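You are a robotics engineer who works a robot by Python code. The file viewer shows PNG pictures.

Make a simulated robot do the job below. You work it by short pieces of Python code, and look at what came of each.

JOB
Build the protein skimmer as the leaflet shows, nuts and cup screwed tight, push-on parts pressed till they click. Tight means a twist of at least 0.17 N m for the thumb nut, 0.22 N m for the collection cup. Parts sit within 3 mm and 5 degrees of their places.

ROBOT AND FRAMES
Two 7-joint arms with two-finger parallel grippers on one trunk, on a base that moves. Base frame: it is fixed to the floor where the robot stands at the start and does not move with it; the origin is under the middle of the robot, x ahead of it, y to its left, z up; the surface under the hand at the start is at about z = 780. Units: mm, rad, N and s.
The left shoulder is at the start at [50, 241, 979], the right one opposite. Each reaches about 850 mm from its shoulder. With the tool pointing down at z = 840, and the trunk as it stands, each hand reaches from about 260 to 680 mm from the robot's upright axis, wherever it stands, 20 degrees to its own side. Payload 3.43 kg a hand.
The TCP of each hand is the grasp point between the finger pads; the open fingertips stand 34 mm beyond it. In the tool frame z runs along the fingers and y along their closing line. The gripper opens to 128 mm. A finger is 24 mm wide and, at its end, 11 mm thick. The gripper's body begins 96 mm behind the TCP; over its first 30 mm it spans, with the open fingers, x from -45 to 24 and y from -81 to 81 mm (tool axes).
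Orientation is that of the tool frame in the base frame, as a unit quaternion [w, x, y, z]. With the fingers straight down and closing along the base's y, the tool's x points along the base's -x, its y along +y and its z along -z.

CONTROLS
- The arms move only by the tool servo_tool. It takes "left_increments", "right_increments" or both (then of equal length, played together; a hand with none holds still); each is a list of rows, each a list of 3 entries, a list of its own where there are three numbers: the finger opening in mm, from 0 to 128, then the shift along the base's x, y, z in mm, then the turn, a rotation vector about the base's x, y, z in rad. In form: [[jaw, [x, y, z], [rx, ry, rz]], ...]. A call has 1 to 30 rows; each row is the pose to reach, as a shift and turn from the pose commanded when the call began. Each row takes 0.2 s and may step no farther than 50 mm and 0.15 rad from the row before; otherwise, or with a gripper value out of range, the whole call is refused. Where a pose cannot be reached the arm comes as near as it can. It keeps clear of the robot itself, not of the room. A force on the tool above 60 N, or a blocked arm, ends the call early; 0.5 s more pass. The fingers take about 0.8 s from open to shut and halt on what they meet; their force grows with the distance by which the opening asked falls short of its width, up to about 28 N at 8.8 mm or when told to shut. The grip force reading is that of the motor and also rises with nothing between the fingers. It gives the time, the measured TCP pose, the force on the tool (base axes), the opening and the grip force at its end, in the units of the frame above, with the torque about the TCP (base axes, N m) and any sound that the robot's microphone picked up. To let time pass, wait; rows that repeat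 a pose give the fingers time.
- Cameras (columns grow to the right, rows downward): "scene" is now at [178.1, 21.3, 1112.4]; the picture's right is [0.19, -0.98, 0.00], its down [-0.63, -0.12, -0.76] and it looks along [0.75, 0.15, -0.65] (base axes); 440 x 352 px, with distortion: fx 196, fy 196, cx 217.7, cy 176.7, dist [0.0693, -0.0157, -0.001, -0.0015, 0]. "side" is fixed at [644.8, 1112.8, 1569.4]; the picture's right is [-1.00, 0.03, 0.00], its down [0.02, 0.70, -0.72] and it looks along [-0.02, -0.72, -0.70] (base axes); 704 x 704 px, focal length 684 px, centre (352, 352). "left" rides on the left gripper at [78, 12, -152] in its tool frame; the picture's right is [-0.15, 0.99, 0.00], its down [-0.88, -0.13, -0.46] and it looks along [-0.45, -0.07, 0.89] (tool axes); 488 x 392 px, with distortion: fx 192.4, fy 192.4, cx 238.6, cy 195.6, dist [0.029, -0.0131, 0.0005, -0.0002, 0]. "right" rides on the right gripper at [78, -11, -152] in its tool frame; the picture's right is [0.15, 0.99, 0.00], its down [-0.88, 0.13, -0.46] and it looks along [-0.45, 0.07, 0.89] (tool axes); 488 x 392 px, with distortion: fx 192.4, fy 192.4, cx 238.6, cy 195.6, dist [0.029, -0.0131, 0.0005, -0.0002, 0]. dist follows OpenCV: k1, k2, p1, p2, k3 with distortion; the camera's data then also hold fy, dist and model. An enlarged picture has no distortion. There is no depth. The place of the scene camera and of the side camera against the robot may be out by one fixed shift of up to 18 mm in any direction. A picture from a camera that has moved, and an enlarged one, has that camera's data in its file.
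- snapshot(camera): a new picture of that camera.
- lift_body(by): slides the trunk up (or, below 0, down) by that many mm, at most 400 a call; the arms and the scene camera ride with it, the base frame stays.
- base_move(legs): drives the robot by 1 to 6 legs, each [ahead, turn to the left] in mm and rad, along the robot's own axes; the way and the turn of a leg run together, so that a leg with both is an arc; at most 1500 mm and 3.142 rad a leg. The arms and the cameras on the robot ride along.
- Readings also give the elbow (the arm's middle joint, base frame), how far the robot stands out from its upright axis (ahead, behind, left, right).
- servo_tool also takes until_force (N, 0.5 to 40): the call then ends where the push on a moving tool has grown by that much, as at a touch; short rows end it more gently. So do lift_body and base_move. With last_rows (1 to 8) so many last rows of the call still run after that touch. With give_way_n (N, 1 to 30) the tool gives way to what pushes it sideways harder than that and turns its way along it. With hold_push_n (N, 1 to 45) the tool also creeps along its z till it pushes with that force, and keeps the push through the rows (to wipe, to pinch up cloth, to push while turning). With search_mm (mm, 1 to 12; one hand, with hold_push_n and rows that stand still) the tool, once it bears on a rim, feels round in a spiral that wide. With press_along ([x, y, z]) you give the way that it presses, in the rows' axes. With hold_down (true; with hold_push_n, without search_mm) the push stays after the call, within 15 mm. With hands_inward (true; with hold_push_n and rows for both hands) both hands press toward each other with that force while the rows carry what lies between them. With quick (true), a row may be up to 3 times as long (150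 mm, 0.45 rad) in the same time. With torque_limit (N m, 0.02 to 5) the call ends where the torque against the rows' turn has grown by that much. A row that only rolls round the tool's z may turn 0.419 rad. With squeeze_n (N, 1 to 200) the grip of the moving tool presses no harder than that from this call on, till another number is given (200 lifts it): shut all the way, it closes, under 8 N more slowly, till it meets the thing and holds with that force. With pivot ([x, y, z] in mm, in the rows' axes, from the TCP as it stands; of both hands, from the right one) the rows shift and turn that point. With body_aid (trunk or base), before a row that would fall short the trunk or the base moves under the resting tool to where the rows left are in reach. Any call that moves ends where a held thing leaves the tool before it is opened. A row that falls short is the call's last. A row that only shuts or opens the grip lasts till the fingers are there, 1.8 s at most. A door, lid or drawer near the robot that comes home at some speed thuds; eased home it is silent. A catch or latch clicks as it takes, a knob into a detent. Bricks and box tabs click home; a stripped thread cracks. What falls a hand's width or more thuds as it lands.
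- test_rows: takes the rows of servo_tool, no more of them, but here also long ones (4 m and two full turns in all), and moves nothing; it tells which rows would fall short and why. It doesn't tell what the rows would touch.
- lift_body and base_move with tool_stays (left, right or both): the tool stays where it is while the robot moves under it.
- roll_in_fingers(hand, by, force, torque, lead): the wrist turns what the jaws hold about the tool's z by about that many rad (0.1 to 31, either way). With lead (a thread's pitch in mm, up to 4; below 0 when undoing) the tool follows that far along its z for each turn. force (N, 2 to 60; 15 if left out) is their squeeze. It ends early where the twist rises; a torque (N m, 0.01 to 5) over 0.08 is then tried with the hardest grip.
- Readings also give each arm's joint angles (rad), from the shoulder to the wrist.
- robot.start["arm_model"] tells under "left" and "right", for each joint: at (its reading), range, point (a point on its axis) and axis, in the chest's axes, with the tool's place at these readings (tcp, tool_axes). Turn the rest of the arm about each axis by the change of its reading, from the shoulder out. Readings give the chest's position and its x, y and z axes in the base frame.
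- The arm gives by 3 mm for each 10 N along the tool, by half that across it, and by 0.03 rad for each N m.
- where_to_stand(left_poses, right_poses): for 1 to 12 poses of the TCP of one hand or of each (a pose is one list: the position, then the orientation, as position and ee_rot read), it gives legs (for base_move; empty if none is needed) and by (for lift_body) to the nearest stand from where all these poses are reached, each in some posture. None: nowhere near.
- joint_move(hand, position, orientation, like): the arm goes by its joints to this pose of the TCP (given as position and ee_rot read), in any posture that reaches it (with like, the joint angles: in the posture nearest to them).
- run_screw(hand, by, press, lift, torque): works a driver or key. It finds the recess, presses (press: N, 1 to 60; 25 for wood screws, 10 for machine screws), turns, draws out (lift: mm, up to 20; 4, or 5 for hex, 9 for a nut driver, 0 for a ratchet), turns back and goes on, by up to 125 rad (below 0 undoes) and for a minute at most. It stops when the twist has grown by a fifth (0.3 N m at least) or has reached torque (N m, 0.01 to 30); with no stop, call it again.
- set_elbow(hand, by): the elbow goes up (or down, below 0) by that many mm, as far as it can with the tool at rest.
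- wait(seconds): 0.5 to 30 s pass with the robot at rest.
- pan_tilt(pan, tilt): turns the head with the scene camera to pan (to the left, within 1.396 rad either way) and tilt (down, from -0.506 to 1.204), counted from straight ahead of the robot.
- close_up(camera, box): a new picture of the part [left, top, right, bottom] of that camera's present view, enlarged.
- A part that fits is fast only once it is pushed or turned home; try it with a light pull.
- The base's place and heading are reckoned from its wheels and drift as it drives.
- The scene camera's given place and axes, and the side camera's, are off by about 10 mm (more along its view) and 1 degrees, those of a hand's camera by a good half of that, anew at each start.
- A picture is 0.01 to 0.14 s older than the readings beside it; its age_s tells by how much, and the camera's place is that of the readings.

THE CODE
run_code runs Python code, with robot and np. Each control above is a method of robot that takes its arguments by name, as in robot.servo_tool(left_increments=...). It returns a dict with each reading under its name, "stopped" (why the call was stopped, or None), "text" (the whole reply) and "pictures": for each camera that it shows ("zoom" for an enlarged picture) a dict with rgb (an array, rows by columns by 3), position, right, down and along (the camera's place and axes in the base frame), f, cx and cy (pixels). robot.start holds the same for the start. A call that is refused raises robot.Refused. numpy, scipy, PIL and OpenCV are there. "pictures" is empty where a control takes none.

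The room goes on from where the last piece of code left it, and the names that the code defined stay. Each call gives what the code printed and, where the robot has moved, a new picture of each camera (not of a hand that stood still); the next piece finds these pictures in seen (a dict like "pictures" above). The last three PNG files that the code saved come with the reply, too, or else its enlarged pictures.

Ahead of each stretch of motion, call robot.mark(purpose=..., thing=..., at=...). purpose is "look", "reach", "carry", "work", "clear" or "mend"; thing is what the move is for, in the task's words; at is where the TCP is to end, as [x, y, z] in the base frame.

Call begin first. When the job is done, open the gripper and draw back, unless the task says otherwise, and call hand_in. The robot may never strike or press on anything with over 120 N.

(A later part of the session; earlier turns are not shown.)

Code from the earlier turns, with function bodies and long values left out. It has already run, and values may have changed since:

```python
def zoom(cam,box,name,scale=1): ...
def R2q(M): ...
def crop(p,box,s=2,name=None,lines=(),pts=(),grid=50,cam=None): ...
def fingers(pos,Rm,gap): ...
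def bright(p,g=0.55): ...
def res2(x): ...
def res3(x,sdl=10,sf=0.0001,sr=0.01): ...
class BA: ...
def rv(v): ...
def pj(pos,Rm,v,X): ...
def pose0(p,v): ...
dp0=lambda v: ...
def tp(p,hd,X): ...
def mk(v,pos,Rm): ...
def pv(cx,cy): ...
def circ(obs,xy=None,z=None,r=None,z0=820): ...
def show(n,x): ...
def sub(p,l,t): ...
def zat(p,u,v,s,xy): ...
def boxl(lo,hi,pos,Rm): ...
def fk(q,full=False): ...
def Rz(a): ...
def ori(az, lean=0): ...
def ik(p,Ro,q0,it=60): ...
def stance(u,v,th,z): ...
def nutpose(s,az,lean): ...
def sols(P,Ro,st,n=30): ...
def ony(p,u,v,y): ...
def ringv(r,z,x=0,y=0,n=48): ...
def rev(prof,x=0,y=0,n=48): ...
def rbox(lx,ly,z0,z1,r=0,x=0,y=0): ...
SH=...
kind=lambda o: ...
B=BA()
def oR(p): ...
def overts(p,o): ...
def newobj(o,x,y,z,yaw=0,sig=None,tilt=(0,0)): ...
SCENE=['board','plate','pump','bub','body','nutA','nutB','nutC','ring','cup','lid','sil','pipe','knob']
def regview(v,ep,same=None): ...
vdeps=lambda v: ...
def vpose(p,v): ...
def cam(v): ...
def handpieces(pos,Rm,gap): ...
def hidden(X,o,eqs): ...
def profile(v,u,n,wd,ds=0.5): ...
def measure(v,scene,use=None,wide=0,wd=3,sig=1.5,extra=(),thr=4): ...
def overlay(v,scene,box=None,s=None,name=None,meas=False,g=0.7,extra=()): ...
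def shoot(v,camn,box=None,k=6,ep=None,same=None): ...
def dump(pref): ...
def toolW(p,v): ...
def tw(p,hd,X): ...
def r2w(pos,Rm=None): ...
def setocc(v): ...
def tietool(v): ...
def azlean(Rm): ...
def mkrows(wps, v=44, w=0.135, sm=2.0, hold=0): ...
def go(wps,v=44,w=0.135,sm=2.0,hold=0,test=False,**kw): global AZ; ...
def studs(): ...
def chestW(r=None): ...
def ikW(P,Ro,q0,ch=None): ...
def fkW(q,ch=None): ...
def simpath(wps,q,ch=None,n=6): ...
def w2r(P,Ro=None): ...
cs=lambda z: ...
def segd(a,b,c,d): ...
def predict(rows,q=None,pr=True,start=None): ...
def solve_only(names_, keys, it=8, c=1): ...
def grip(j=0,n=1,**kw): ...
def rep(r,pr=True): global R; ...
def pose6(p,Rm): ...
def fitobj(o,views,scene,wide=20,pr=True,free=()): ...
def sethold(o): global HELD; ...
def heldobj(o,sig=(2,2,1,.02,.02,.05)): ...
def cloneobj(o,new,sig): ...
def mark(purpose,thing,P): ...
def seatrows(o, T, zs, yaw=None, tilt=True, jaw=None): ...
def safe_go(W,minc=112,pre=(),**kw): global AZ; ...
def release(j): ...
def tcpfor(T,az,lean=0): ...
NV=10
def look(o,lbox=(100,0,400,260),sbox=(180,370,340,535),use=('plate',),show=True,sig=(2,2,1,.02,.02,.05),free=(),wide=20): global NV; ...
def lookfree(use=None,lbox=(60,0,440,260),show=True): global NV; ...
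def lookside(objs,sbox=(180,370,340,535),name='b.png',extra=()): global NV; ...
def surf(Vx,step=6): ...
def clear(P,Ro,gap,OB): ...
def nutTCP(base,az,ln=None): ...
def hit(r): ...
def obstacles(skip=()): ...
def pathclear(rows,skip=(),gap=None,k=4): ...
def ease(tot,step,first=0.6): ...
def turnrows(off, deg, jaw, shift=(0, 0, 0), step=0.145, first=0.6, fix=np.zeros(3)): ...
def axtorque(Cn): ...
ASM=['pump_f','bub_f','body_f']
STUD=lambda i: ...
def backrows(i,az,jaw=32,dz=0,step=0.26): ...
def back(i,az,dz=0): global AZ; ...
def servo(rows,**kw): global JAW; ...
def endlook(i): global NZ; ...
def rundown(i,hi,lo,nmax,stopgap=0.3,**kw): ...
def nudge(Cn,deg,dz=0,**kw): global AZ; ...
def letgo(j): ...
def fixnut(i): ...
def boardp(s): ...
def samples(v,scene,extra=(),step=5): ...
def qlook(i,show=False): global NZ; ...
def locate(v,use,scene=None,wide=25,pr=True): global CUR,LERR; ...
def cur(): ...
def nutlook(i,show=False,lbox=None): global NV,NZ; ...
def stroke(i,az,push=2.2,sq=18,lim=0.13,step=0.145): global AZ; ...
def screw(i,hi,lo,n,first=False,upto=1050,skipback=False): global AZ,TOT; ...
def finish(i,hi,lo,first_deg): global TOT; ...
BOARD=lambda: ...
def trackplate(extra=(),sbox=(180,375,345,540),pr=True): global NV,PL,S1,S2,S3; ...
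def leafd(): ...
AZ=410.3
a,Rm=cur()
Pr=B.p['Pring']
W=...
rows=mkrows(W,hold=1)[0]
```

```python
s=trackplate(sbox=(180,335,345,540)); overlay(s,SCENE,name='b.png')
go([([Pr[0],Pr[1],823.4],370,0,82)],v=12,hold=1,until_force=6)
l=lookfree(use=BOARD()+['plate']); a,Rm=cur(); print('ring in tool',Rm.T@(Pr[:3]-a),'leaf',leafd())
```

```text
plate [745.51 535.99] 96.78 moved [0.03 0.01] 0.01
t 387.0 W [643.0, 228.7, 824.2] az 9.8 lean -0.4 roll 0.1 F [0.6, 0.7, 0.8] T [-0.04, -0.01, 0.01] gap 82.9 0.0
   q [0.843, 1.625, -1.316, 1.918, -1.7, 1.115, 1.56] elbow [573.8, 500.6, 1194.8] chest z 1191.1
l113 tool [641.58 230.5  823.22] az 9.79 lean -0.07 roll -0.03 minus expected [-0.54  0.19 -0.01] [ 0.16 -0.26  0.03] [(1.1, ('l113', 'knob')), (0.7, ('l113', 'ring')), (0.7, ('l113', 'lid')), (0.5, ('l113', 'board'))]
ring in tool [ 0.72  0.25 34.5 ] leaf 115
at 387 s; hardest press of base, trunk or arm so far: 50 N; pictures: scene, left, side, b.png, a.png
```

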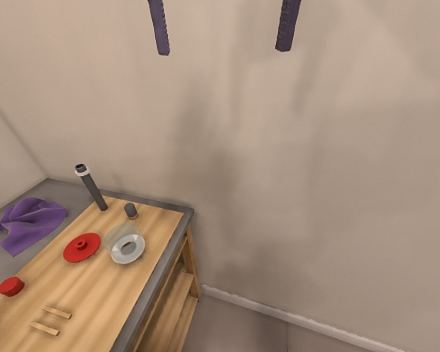

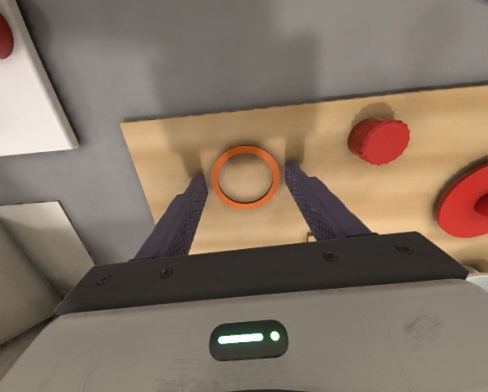

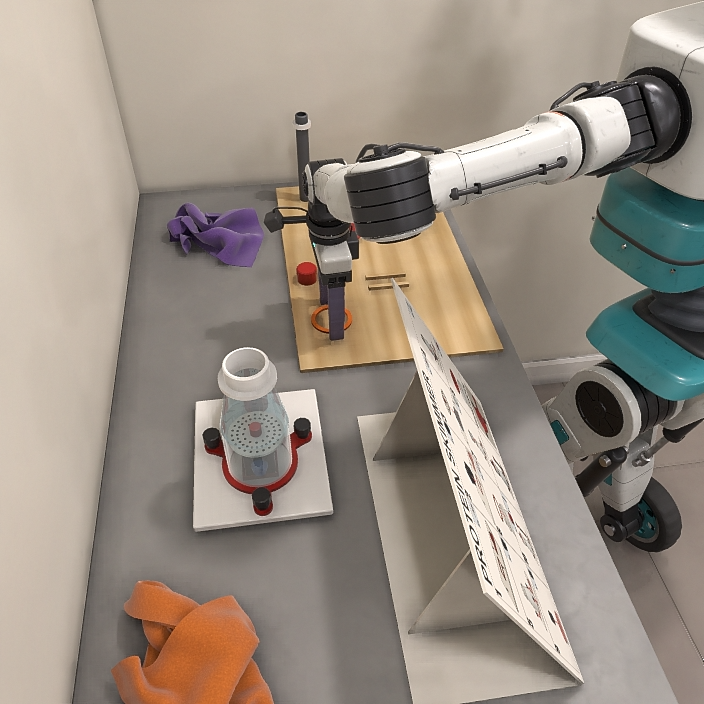

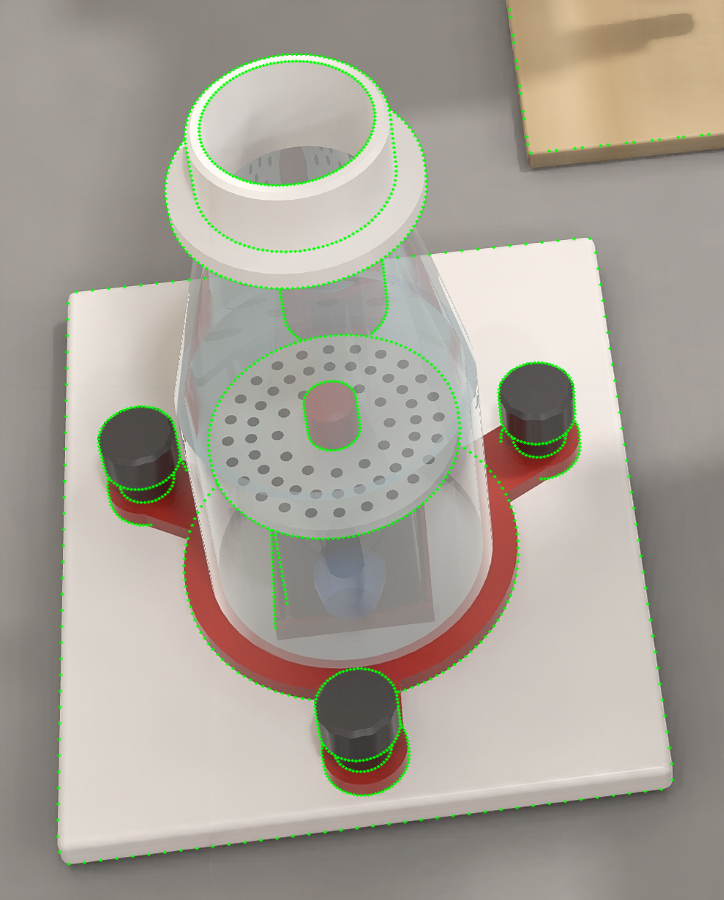

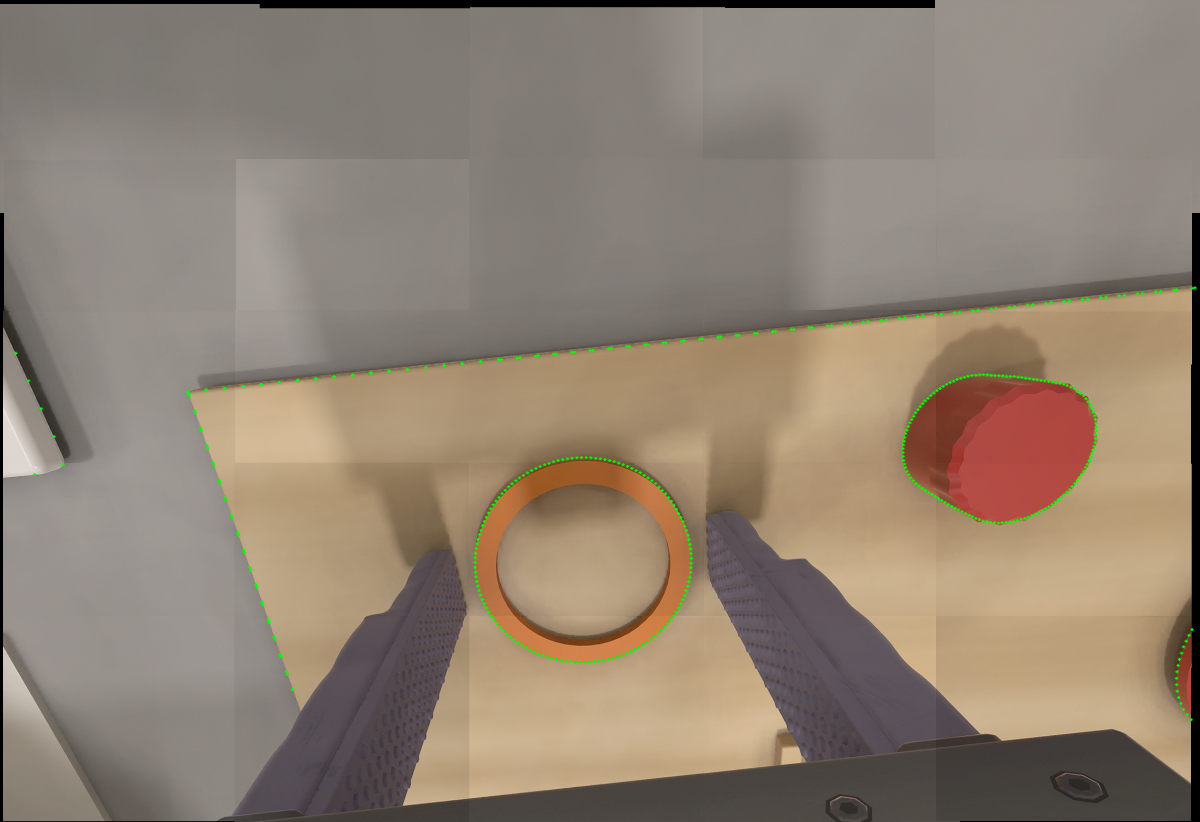

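```python
grip(0,2,squeeze_n=16)
SCENE.remove('ring'); cloneobj('ring','ring_h',[3,3,.3,.005,.005,1e-4])
NV+=1; l='l%d'%NV; shoot(l,'left',(60,0,440,260)); locate(l,[o for o in BOARD() if o in SCENE]+['plate'],SCENE+['ring_h'])
fitobj('ring_h',[l],SCENE); sethold('ring_h'); overlay(l,SCENE+['ring_h'],box='ring_h',name='a.png')
Pb=B.p['Pbody_f']; print(Pb)
```

```text
t 388.5 W [642.8, 228.7, 824.2] az 9.8 lean -0.2 roll 0.1 F [0.6, 0.0, -0.4] T [0.02, -0.03, -0.02] gap 70.2 16.4
   q [0.843, 1.627, -1.316, 1.92, -1.702, 1.115, 1.562] elbow [573.8, 500.6, 1194.8] chest z 1191.1
   >> left_mean force: [0.08, -0.24, 0.26]
l114 tool [641.02 230.01 823.41] az 9.97 lean -0.23 roll -0.28 minus expected [-1.12 -0.57 -0.01] [0.37 0.06 0.21] [(1.0, ('l114', 'knob')), (1.0, ('l114', 'board')), (0.8, ('l114', 'lid'))]
ring_h [640.97 230.27 789.07] [ 0.24 -1.19 -0.  ] sd [0.06 0.04 0.15] [(0.9, ('l114', 'ring_h'))]
in tool [ 0.13 -0.1  34.34] axis [-0.025, -0.004, -1.0]
[745.12 536.36 794.73  -0.    -0.    -0.4 ]
at 389 s; hardest press of base, trunk or arm so far: 50 N; pictures: scene, left, side, a.png
```

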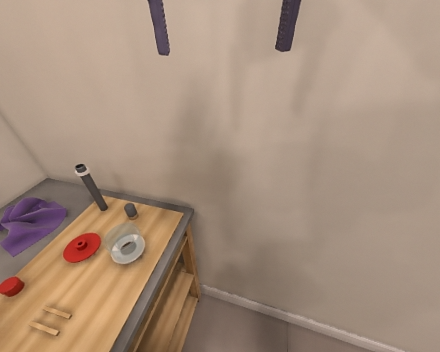

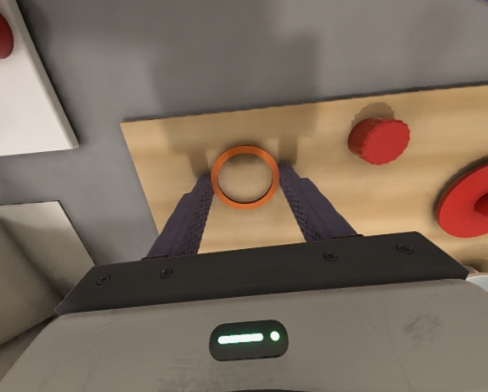

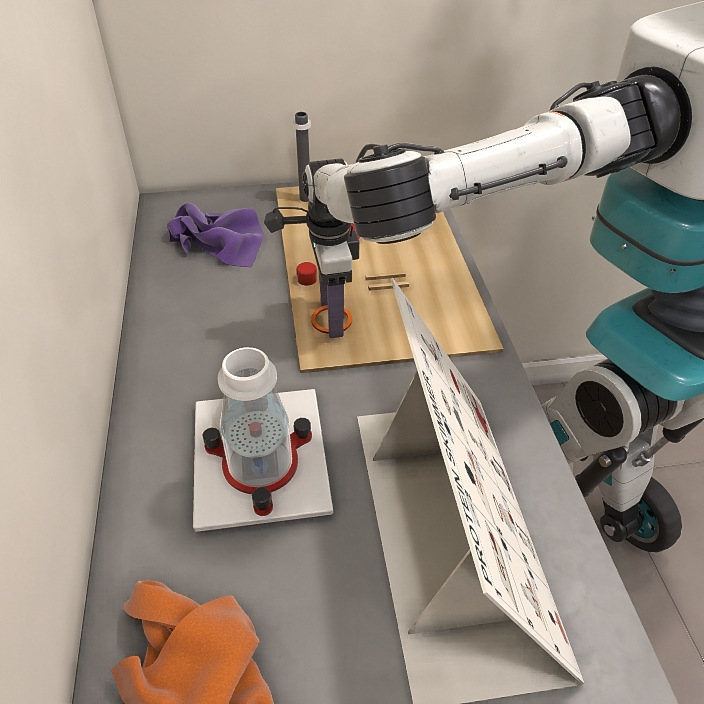

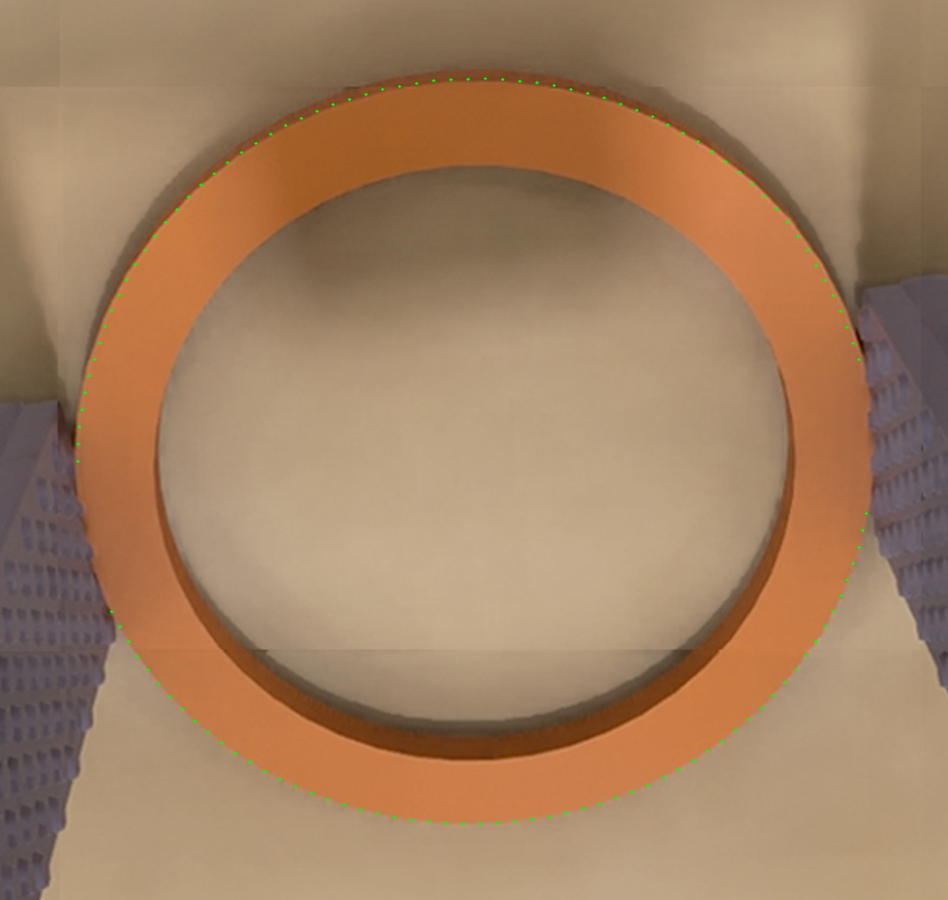

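```python
SH['ring']=(SH['ring'][0],lambda s:[('e',ringv(s[0],s[1])),('e',ringv(s[2],s[1]))])
for k in [k for k in B.b if isinstance(k,tuple) and len(k)==2 and str(k[1]).startswith('ring')]: B.b.pop(k)
newobj('ring_h',641.2,230.2,788.72,0,[3,3,.05,.001,.001,1e-4])
B.par('Sring',B.p['Sring'].copy(),[.3,.01,.6])
fitobj('ring_h',[l],SCENE,wide=4,free=['Sring']); sethold('ring_h'); print(B.p['Sring']); overlay(l,SCENE+['ring_h'],box='ring_h',name='c.png')
NECK=lambda:B.p['Pbody_f'][:3]+[0,0,B.p['Sbody'][9]]
COL=lambda:B.p['Pbody_f'][:3]+[0,0,B.p['Sbody'][7]]
print(NECK(),COL())
a,Rm=cur(); T=tcpfor(NECK()+[0,0,6],370)
W=[(a+[0,0,20],None,None,None,0.4),(a+[10,25,130],370,0,None),([700,410,1055],370,0,None),(T+[-6,-18,22],370,0,None,0.8),(T+[0,0,10],370,0,None,0.4),(T,370,0,None,0.2)]
mark('carry','O-ring',tcpfor(COL(),370))
safe_go(W,hold=1)
KL=dict(sbox=[200,320,300,420],lbox=(60,0,440,260),use=('plate','body_f','nut_1','nut_2','nut_3'),wide=10)
vs=look('ring_h',sig=(1.5,1.5,.5,.02,.02,1e-4),**KL); print(B.p['Pring_h'][:3]-NECK())
```

```text
ring_h [641.38 230.27 788.72] [ 0.04  0.01 -0.  ] sd [0.03 0.02 0.05] [(0.3, ('l114', 'ring_h'))]
in tool [ 0.54 -0.02 34.69] axis [-0.004, -0.004, -1.0]
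[35.62  4.91 28.62]
[745.12 536.36 995.37] [745.12 536.36 973.34]
17 rows; leaflet distance 119 ik 0.2 pred q [ 1.16  2.22 -1.27  1.41 -1.32  1.57  0.46] every row is in reach
t 392.0 W [746.0, 536.0, 1034.8] az 9.9 lean 0.1 roll 0.2 F [0.1, -0.9, -0.6] T [0.02, 0.01, -0.02] gap 70.2 16.6
   q [1.201, 2.213, -1.278, 1.412, -1.351, 1.592, 0.468] elbow [452.6, 616.2, 1258.4] chest z 1191.3
l115 tool [ 745.81  537.96 1035.09] az 9.79 lean 0.21 roll 0.22 minus expected [0.18 0.24 0.73] [ 0.04 -0.11 -0.09] [(0.8, ('l115', 'nut_1')), (0.6, ('l115', 'nut_3')), (0.6, ('l115', 'body_f')), (0.4, ('l115', 'plate'))]
ring_h [ 746.63  537.96 1000.72] [ 0.12 -0.51 -0.18] sd [0.02 0.02 0.04] [(0.5, ('l115', 'ring_h')), (0.4, ('s115', 'ring_h'))]
in tool [ 0.68  0.01 34.38] axis [-0.006, 0.004, -1.0]
[1.51 1.61 5.34]
at 392 s; hardest press of base, trunk or arm so far: 50 N; pictures: scene, left, side, c.png, a.png, b.png
```

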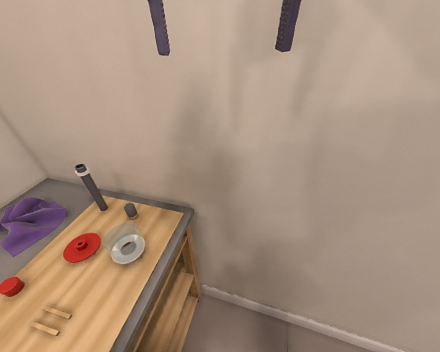

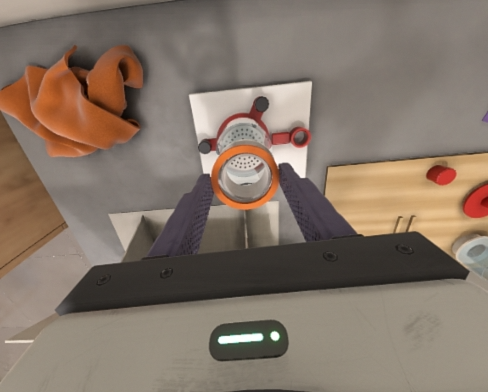

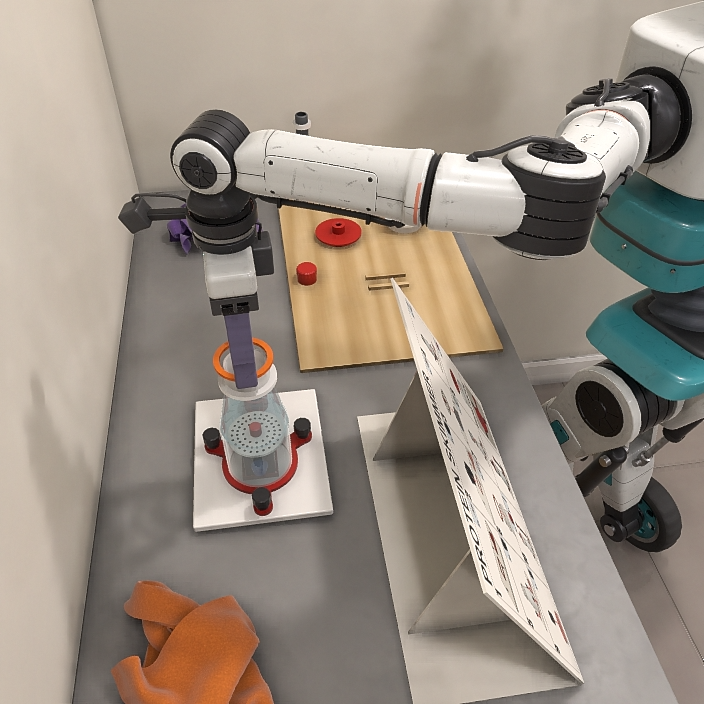

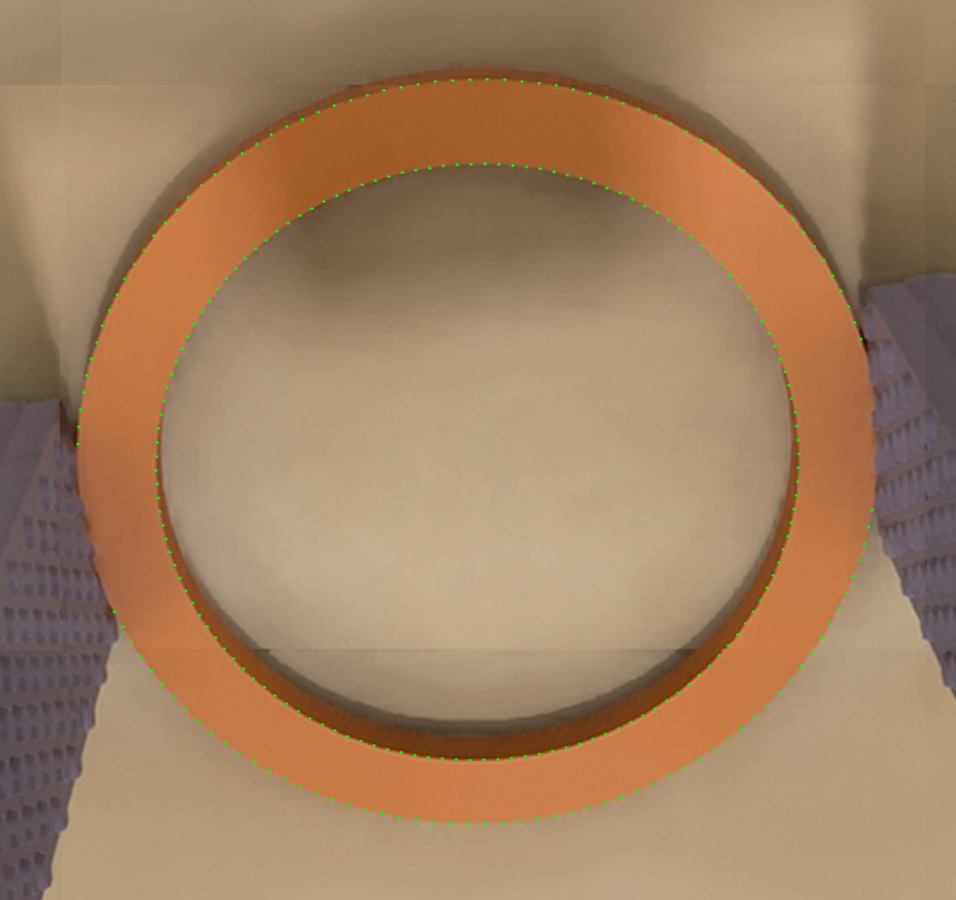

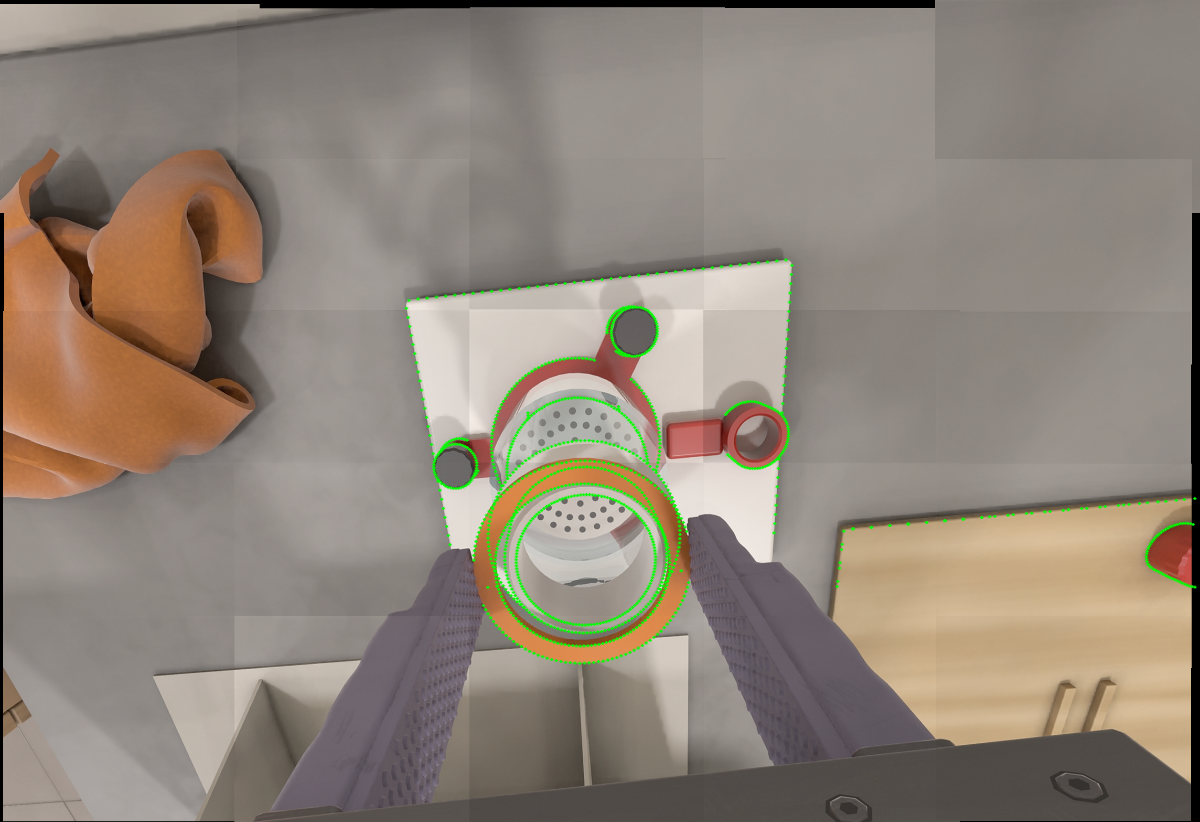

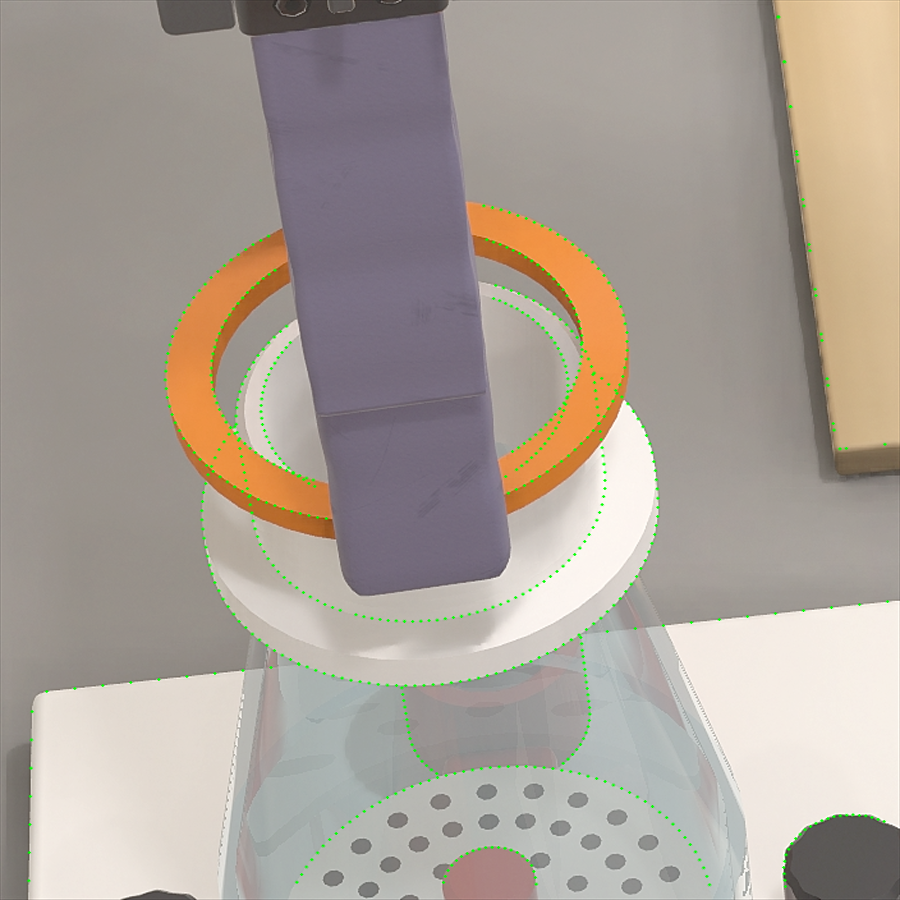

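```python
N_=NECK()
servo(seatrows('ring_h',N_[:2],[N_[2]+3,N_[2]+1.5,N_[2]+0,N_[2]-1.5,N_[2]-3,N_[2]-3]),until_force=5)
vs=look('ring_h',sig=(1.5,1.5,.5,.02,.02,1e-4),**KL); print(B.p['Pring_h'][:3]-NECK())
```

```text
t 393.4 W [745.2, 532.8, 1027.9] az 9.9 lean -0.1 roll 0.3 F [0.5, 0.2, 2.5] T [0.12, -0.02, 0.0] gap 70.2 16.6
   q [1.204, 2.211, -1.299, 1.422, -1.347, 1.578, 0.475] elbow [449.3, 614.1, 1255.0] chest z 1191.3
l116 tool [ 744.21  535.55 1028.02] az 9.82 lean -0.18 roll 0.25 minus expected [-0.2   0.61  0.68] [ 0.07  0.04 -0.06] [(0.7, ('l116', 'nut_1')), (0.6, ('l116', 'body_f')), (0.6, ('l116', 'nut_3')), (0.3, ('l116', 'plate'))]
ring_h [744.84 535.52 993.63] [ 0.01 -0.23 -0.15] sd [0.02 0.02 0.04] [(0.5, ('l116', 'ring_h')), (0.3, ('s116', 'ring_h'))]
in tool [ 0.72 -0.02 34.39] axis [-0.007, 0.004, -1.0]
[-0.28 -0.83 -1.74]
at 393 s; hardest press of base, trunk or arm so far: 50 N; pictures: scene, left, side, a.png, b.png
```

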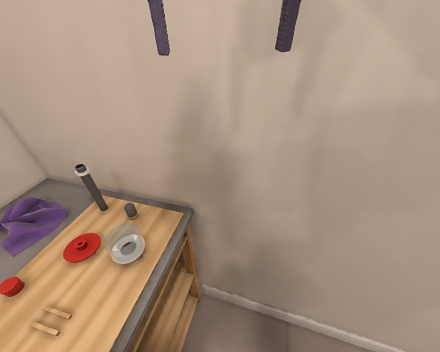

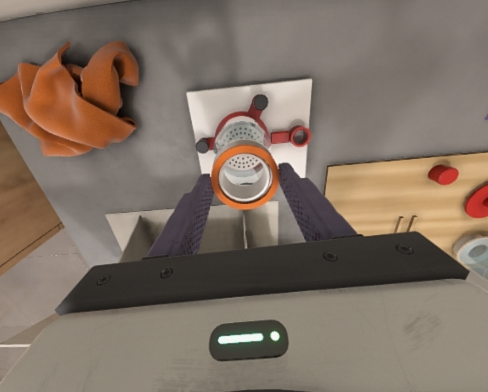

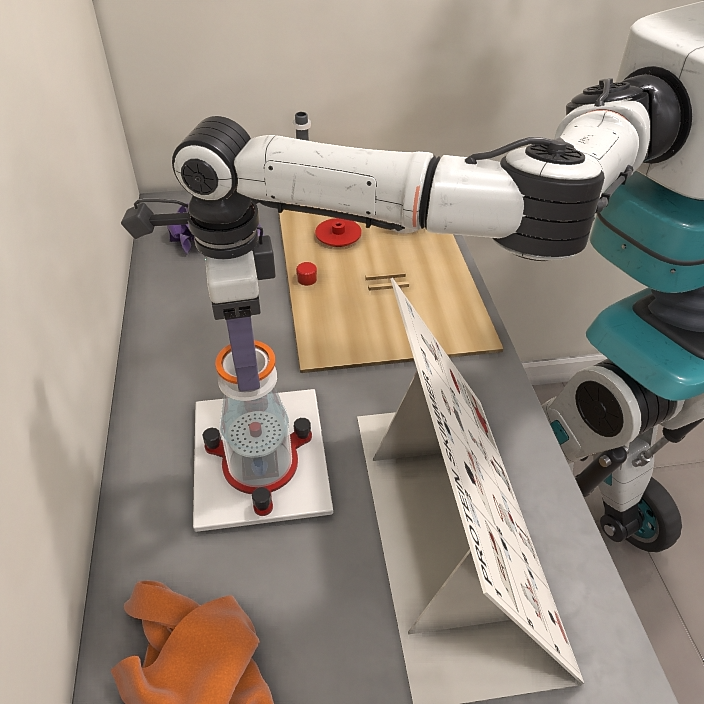

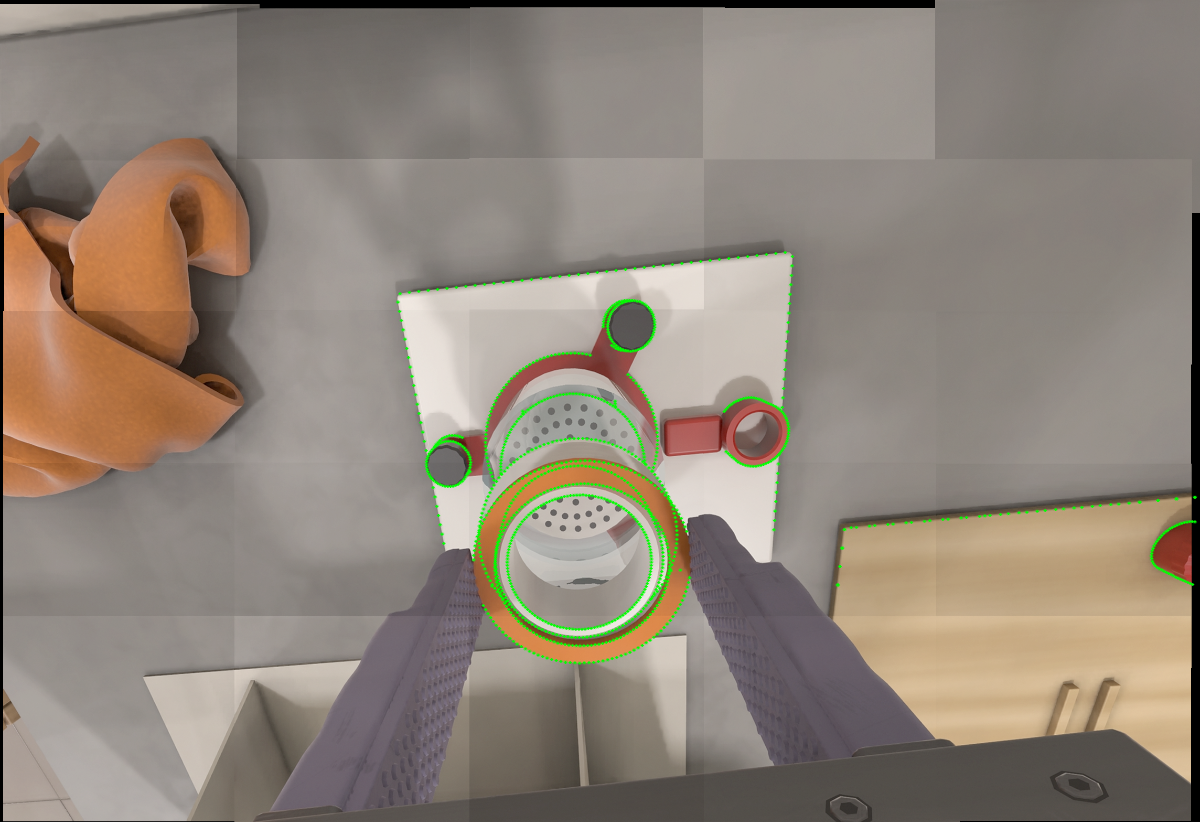

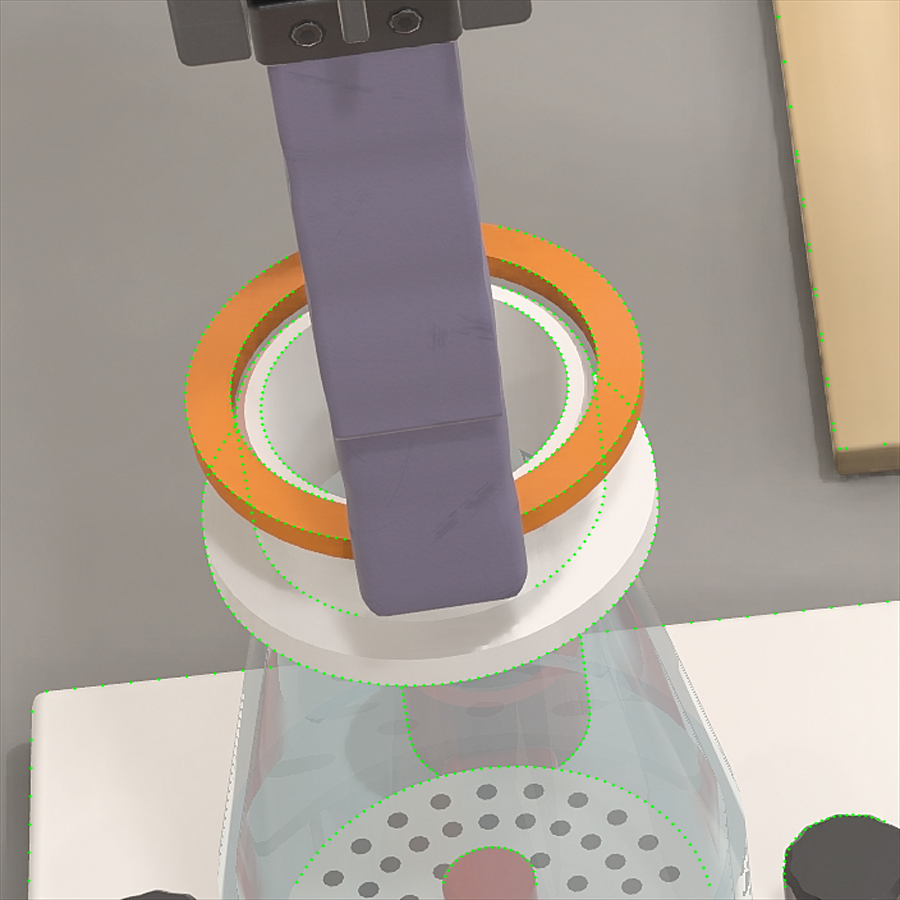

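```python
C_=COL(); z0=B.p['Pring_h'][2]
servo(seatrows('ring_h',N_[:2]+[0,-0.1],[z0+0.3,z0-1.5,z0-4.5,z0-8.5,z0-12.5,z0-16.5,C_[2]+1.5,C_[2],C_[2]-1.2,C_[2]-1.2],tilt=False),until_force=9)
vs=look('ring_h',sig=(1.5,1.5,1,.02,.02,1e-4),**KL); print(B.p['Pring_h'][:3]-COL())
```

```text
t 395.6 W [745.2, 534.9, 1006.9] az 10.0 lean -0.1 roll 0.1 F [-0.5, 1.7, 4.9] T [0.16, -0.04, 0.0] gap 70.2 16.8
   q [1.218, 2.206, -1.365, 1.433, -1.351, 1.522, 0.478] elbow [452.0, 616.7, 1256.8] chest z 1191.4
l117 tool [ 744.39  536.7  1007.41] az 9.89 lean -0.13 roll 0.06 minus expected [-0.23  0.35  0.97] [ 0.04  0.02 -0.11] [(0.8, ('l117', 'nut_1')), (0.7, ('l117', 'nut_3')), (0.6, ('l117', 'body_f')), (0.4, ('l117', 'plate'))]
ring_h [744.95 536.78 972.98] [ 0.31  0.34 -0.09] sd [0.03 0.03 0.07] [(0.8, ('l117', 'ring_h')), (0.7, ('s117', 'ring_h'))]
in tool [ 0.65 -0.02 34.43] axis [0.003, 0.007, -1.0]
[-0.17  0.43 -0.36]
at 396 s; hardest press of base, trunk or arm so far: 50 N; pictures: scene, left, side, a.png, b.png
```

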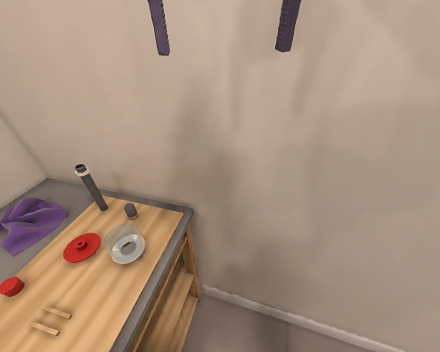

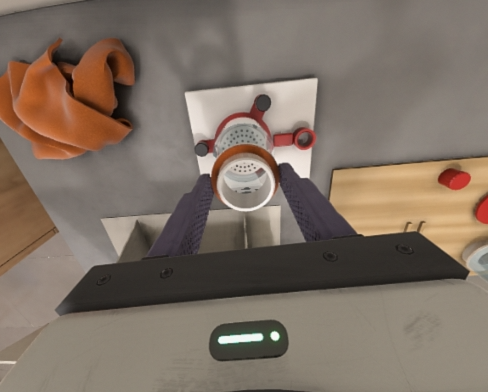

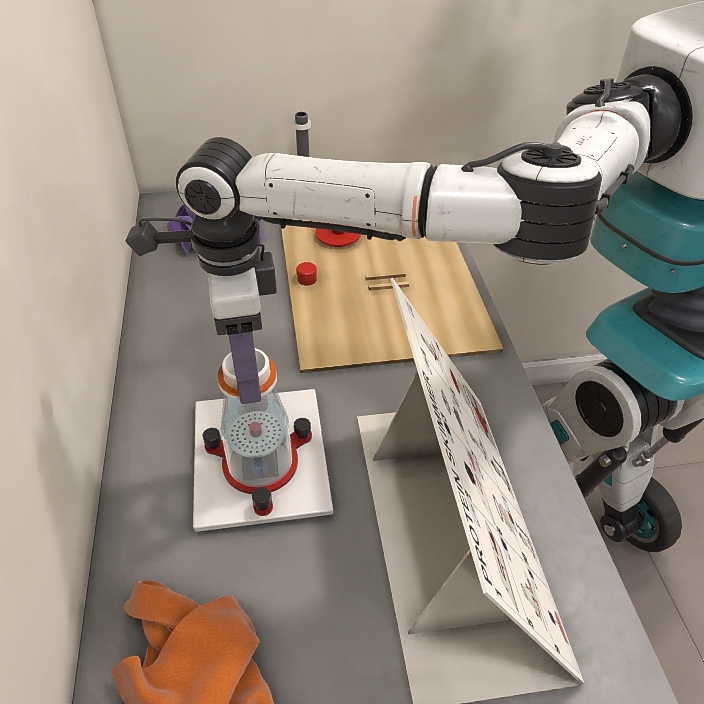

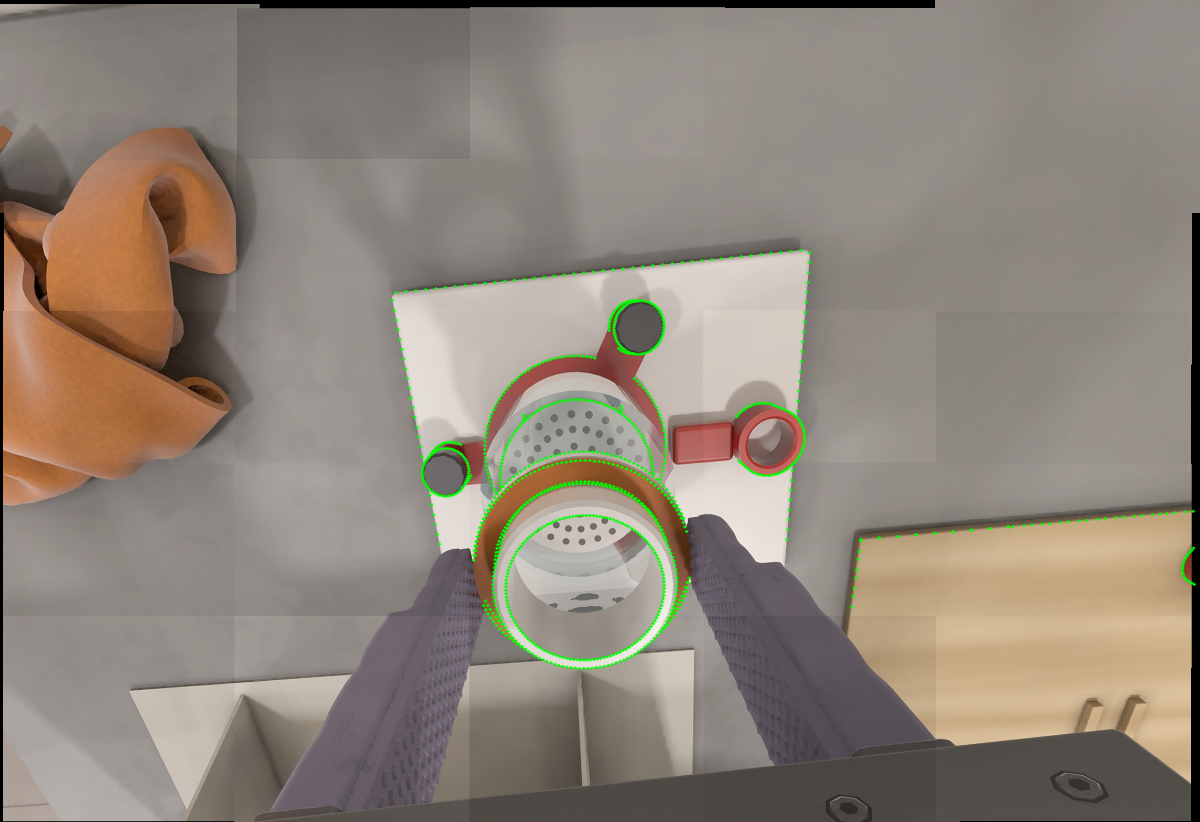

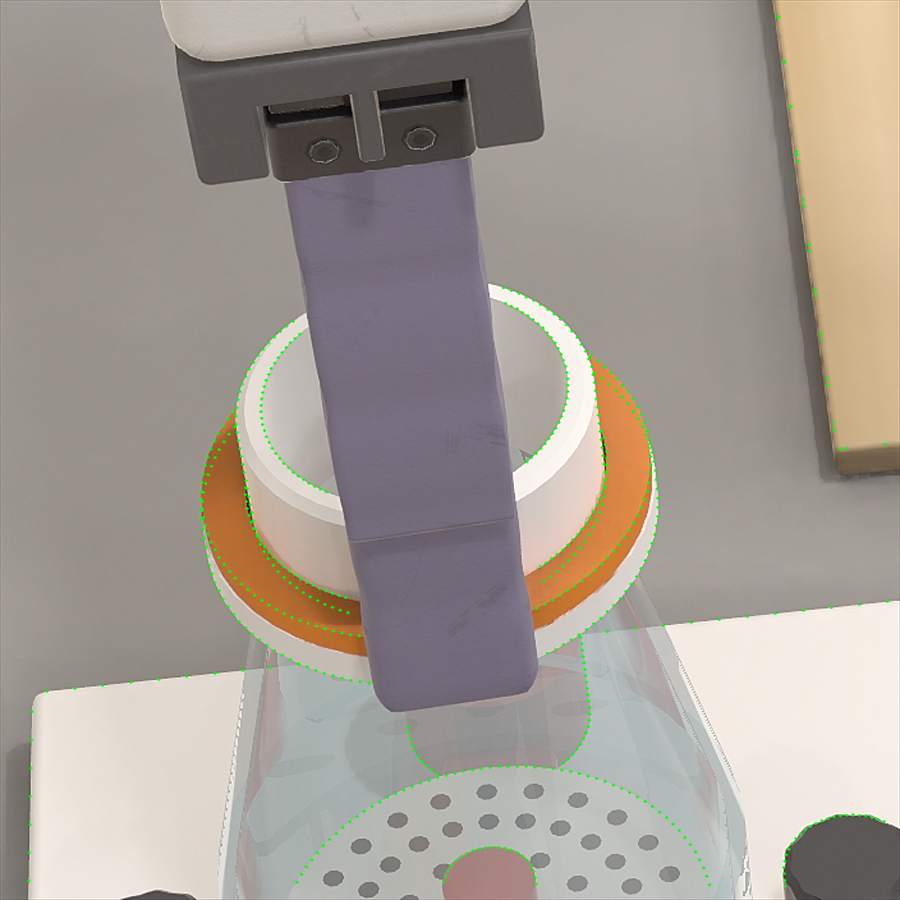

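```python
mark('work','O-ring',cur()[0]-[0,0,0.5])
servo([[0,[0,0.2,-1.6],[0,0,0]],[0,[0,0.3,-3.2],[0,0,0]],[0,[0,0.3,-3.2],[0,0,0]]])
vs=look('ring_h',sig=(1.5,1.5,1,.02,.02,1e-4),show=False,**KL); print(B.p['Pring_h'][:3]-COL())
z=zoom('side',[210,340,290,420],'b.png')
```

```text
t 396.3 W [745.3, 534.8, 1006.9] az 10.0 lean -0.2 roll -0.0 F [-2.3, 0.7, 11.3] T [0.17, 0.08, 0.01] gap 70.2 16.5
   q [1.216, 2.203, -1.367, 1.428, -1.351, 1.522, 0.476] elbow [450.9, 613.4, 1255.8] chest z 1192.3
l118 tool [ 744.46  536.65 1007.35] az 9.95 lean -0.14 roll -0.03 minus expected [-0.99  0.8   0.49] [ 0.02 -0.09 -0.05] [(0.8, ('l118', 'nut_1')), (0.7, ('l118', 'nut_3')), (0.6, ('l118', 'body_f')), (0.3, ('l118', 'plate'))]
ring_h [745.   536.78 972.9 ] [ 0.46  0.21 -0.03] sd [0.03 0.03 0.07] [(0.8, ('l118', 'ring_h')), (0.7, ('s118', 'ring_h'))]
in tool [ 0.64 -0.02 34.46] axis [-0.0, 0.008, -1.0]
[-0.12  0.43 -0.45]
at 396 s; hardest press of base, trunk or arm so far: 50 N; pictures: scene, side, b.png
```

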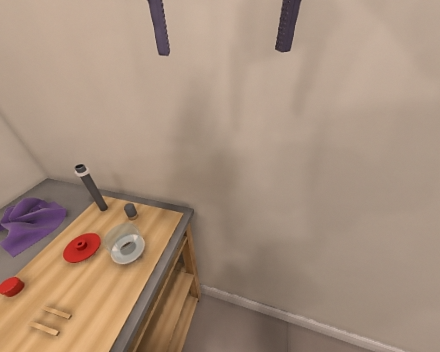

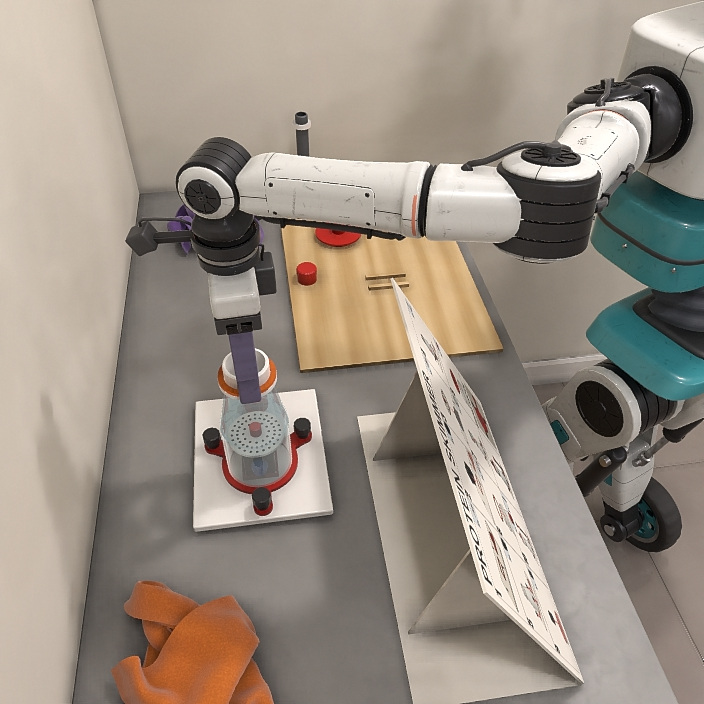

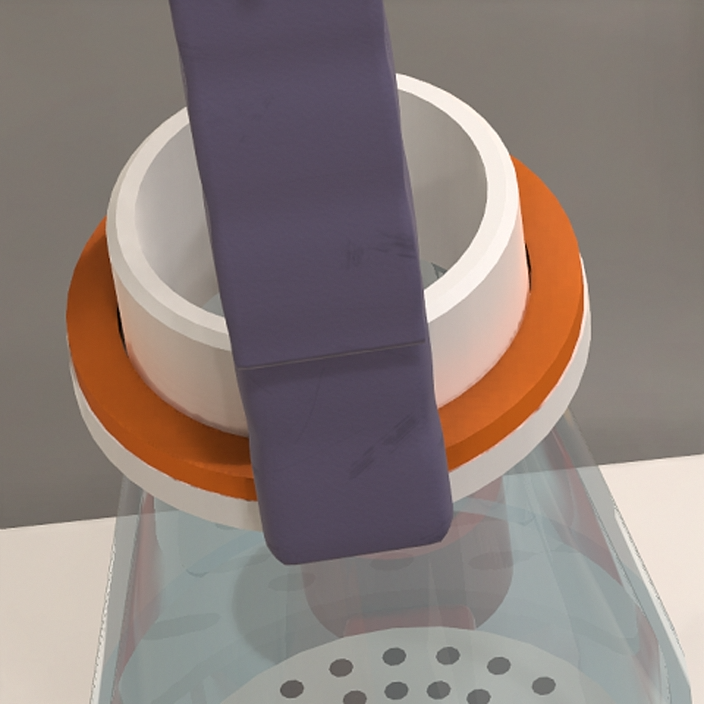

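```python
mark('clear','O-ring',cur()[0]+[0,0,45]); letgo(88)
cloneobj('ring_h','ring_f',[1,1,.05,1e-3,1e-3,1e-4]); SCENE.append('ring_f'); ASM.append('ring_f')
a,Rm=cur(); Pc=B.p['Pcup']; print(Pc)
W=[(a+[0,0,36],None,None,None,0.6),(a+[-15,-50,55],372,0,95),([660,320,1045],385,0,106),([510,0,965],400,0,106),([Pc[0],Pc[1],935],400,0,106,0.8),([Pc[0],Pc[1],912],400,0,106,0.5)]
rows=mkrows(W,hold=1)[0]; assert pathclear(rows,k=6)>5
mark('reach','collection cup',[Pc[0],Pc[1],853])
safe_go(W,hold=1)
l=lookfree(use=BOARD()); a,Rm=cur(); print('cup in tool',Rm.T@(Pc[:3]-a))
```

```text
t 397.1 W [746.1, 533.5, 1005.4] az 10.0 lean -0.2 roll -0.0 F [-0.4, 0.0, 0.6] T [0.01, 0.0, -0.01] gap 87.7 0.1
   q [1.216, 2.204, -1.368, 1.436, -1.351, 1.517, 0.482] elbow [450.9, 613.4, 1255.8] chest z 1191.7
[491.53 -62.51 788.7   -0.    -0.     0.  ]
gaps [(('f', 'body_f'), (7.3, 0)), (('f', 'cup'), (8.9, 20)), (('f', 'sil'), (65.3, 20))]
22 rows; leaflet distance 117 ik 0.3 pred q [ 1.1   0.63 -1.03  1.61 -1.95  1.81  2.59] every row is in reach
t 401.8 W [489.2, -63.6, 913.1] az 39.8 lean -0.0 roll 0.4 F [-0.2, -0.6, 0.1] T [-0.03, -0.02, 0.04] gap 104.9 0.1
   q [1.183, 0.674, -1.161, 1.628, -1.869, 1.738, 2.623] elbow [579.5, 235.0, 1100.7] chest z 1192.1
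l119 tool [488.12 -62.4  912.51] az 39.72 lean 0.08 roll 0.27 minus expected [-0.71 -1.56 -0.03] [ 0.13 -0.01 -0.11] [(1.2, ('l119', 'pipe')), (0.9, ('l119', 'sil')), (0.6, ('l119', 'cup')), (0.5, ('l119', 'lid'))]
cup in tool [  2.37   1.68 123.82]
at 402 s; hardest press of base, trunk or arm so far: 50 N; pictures: scene, left, side, a.png
```

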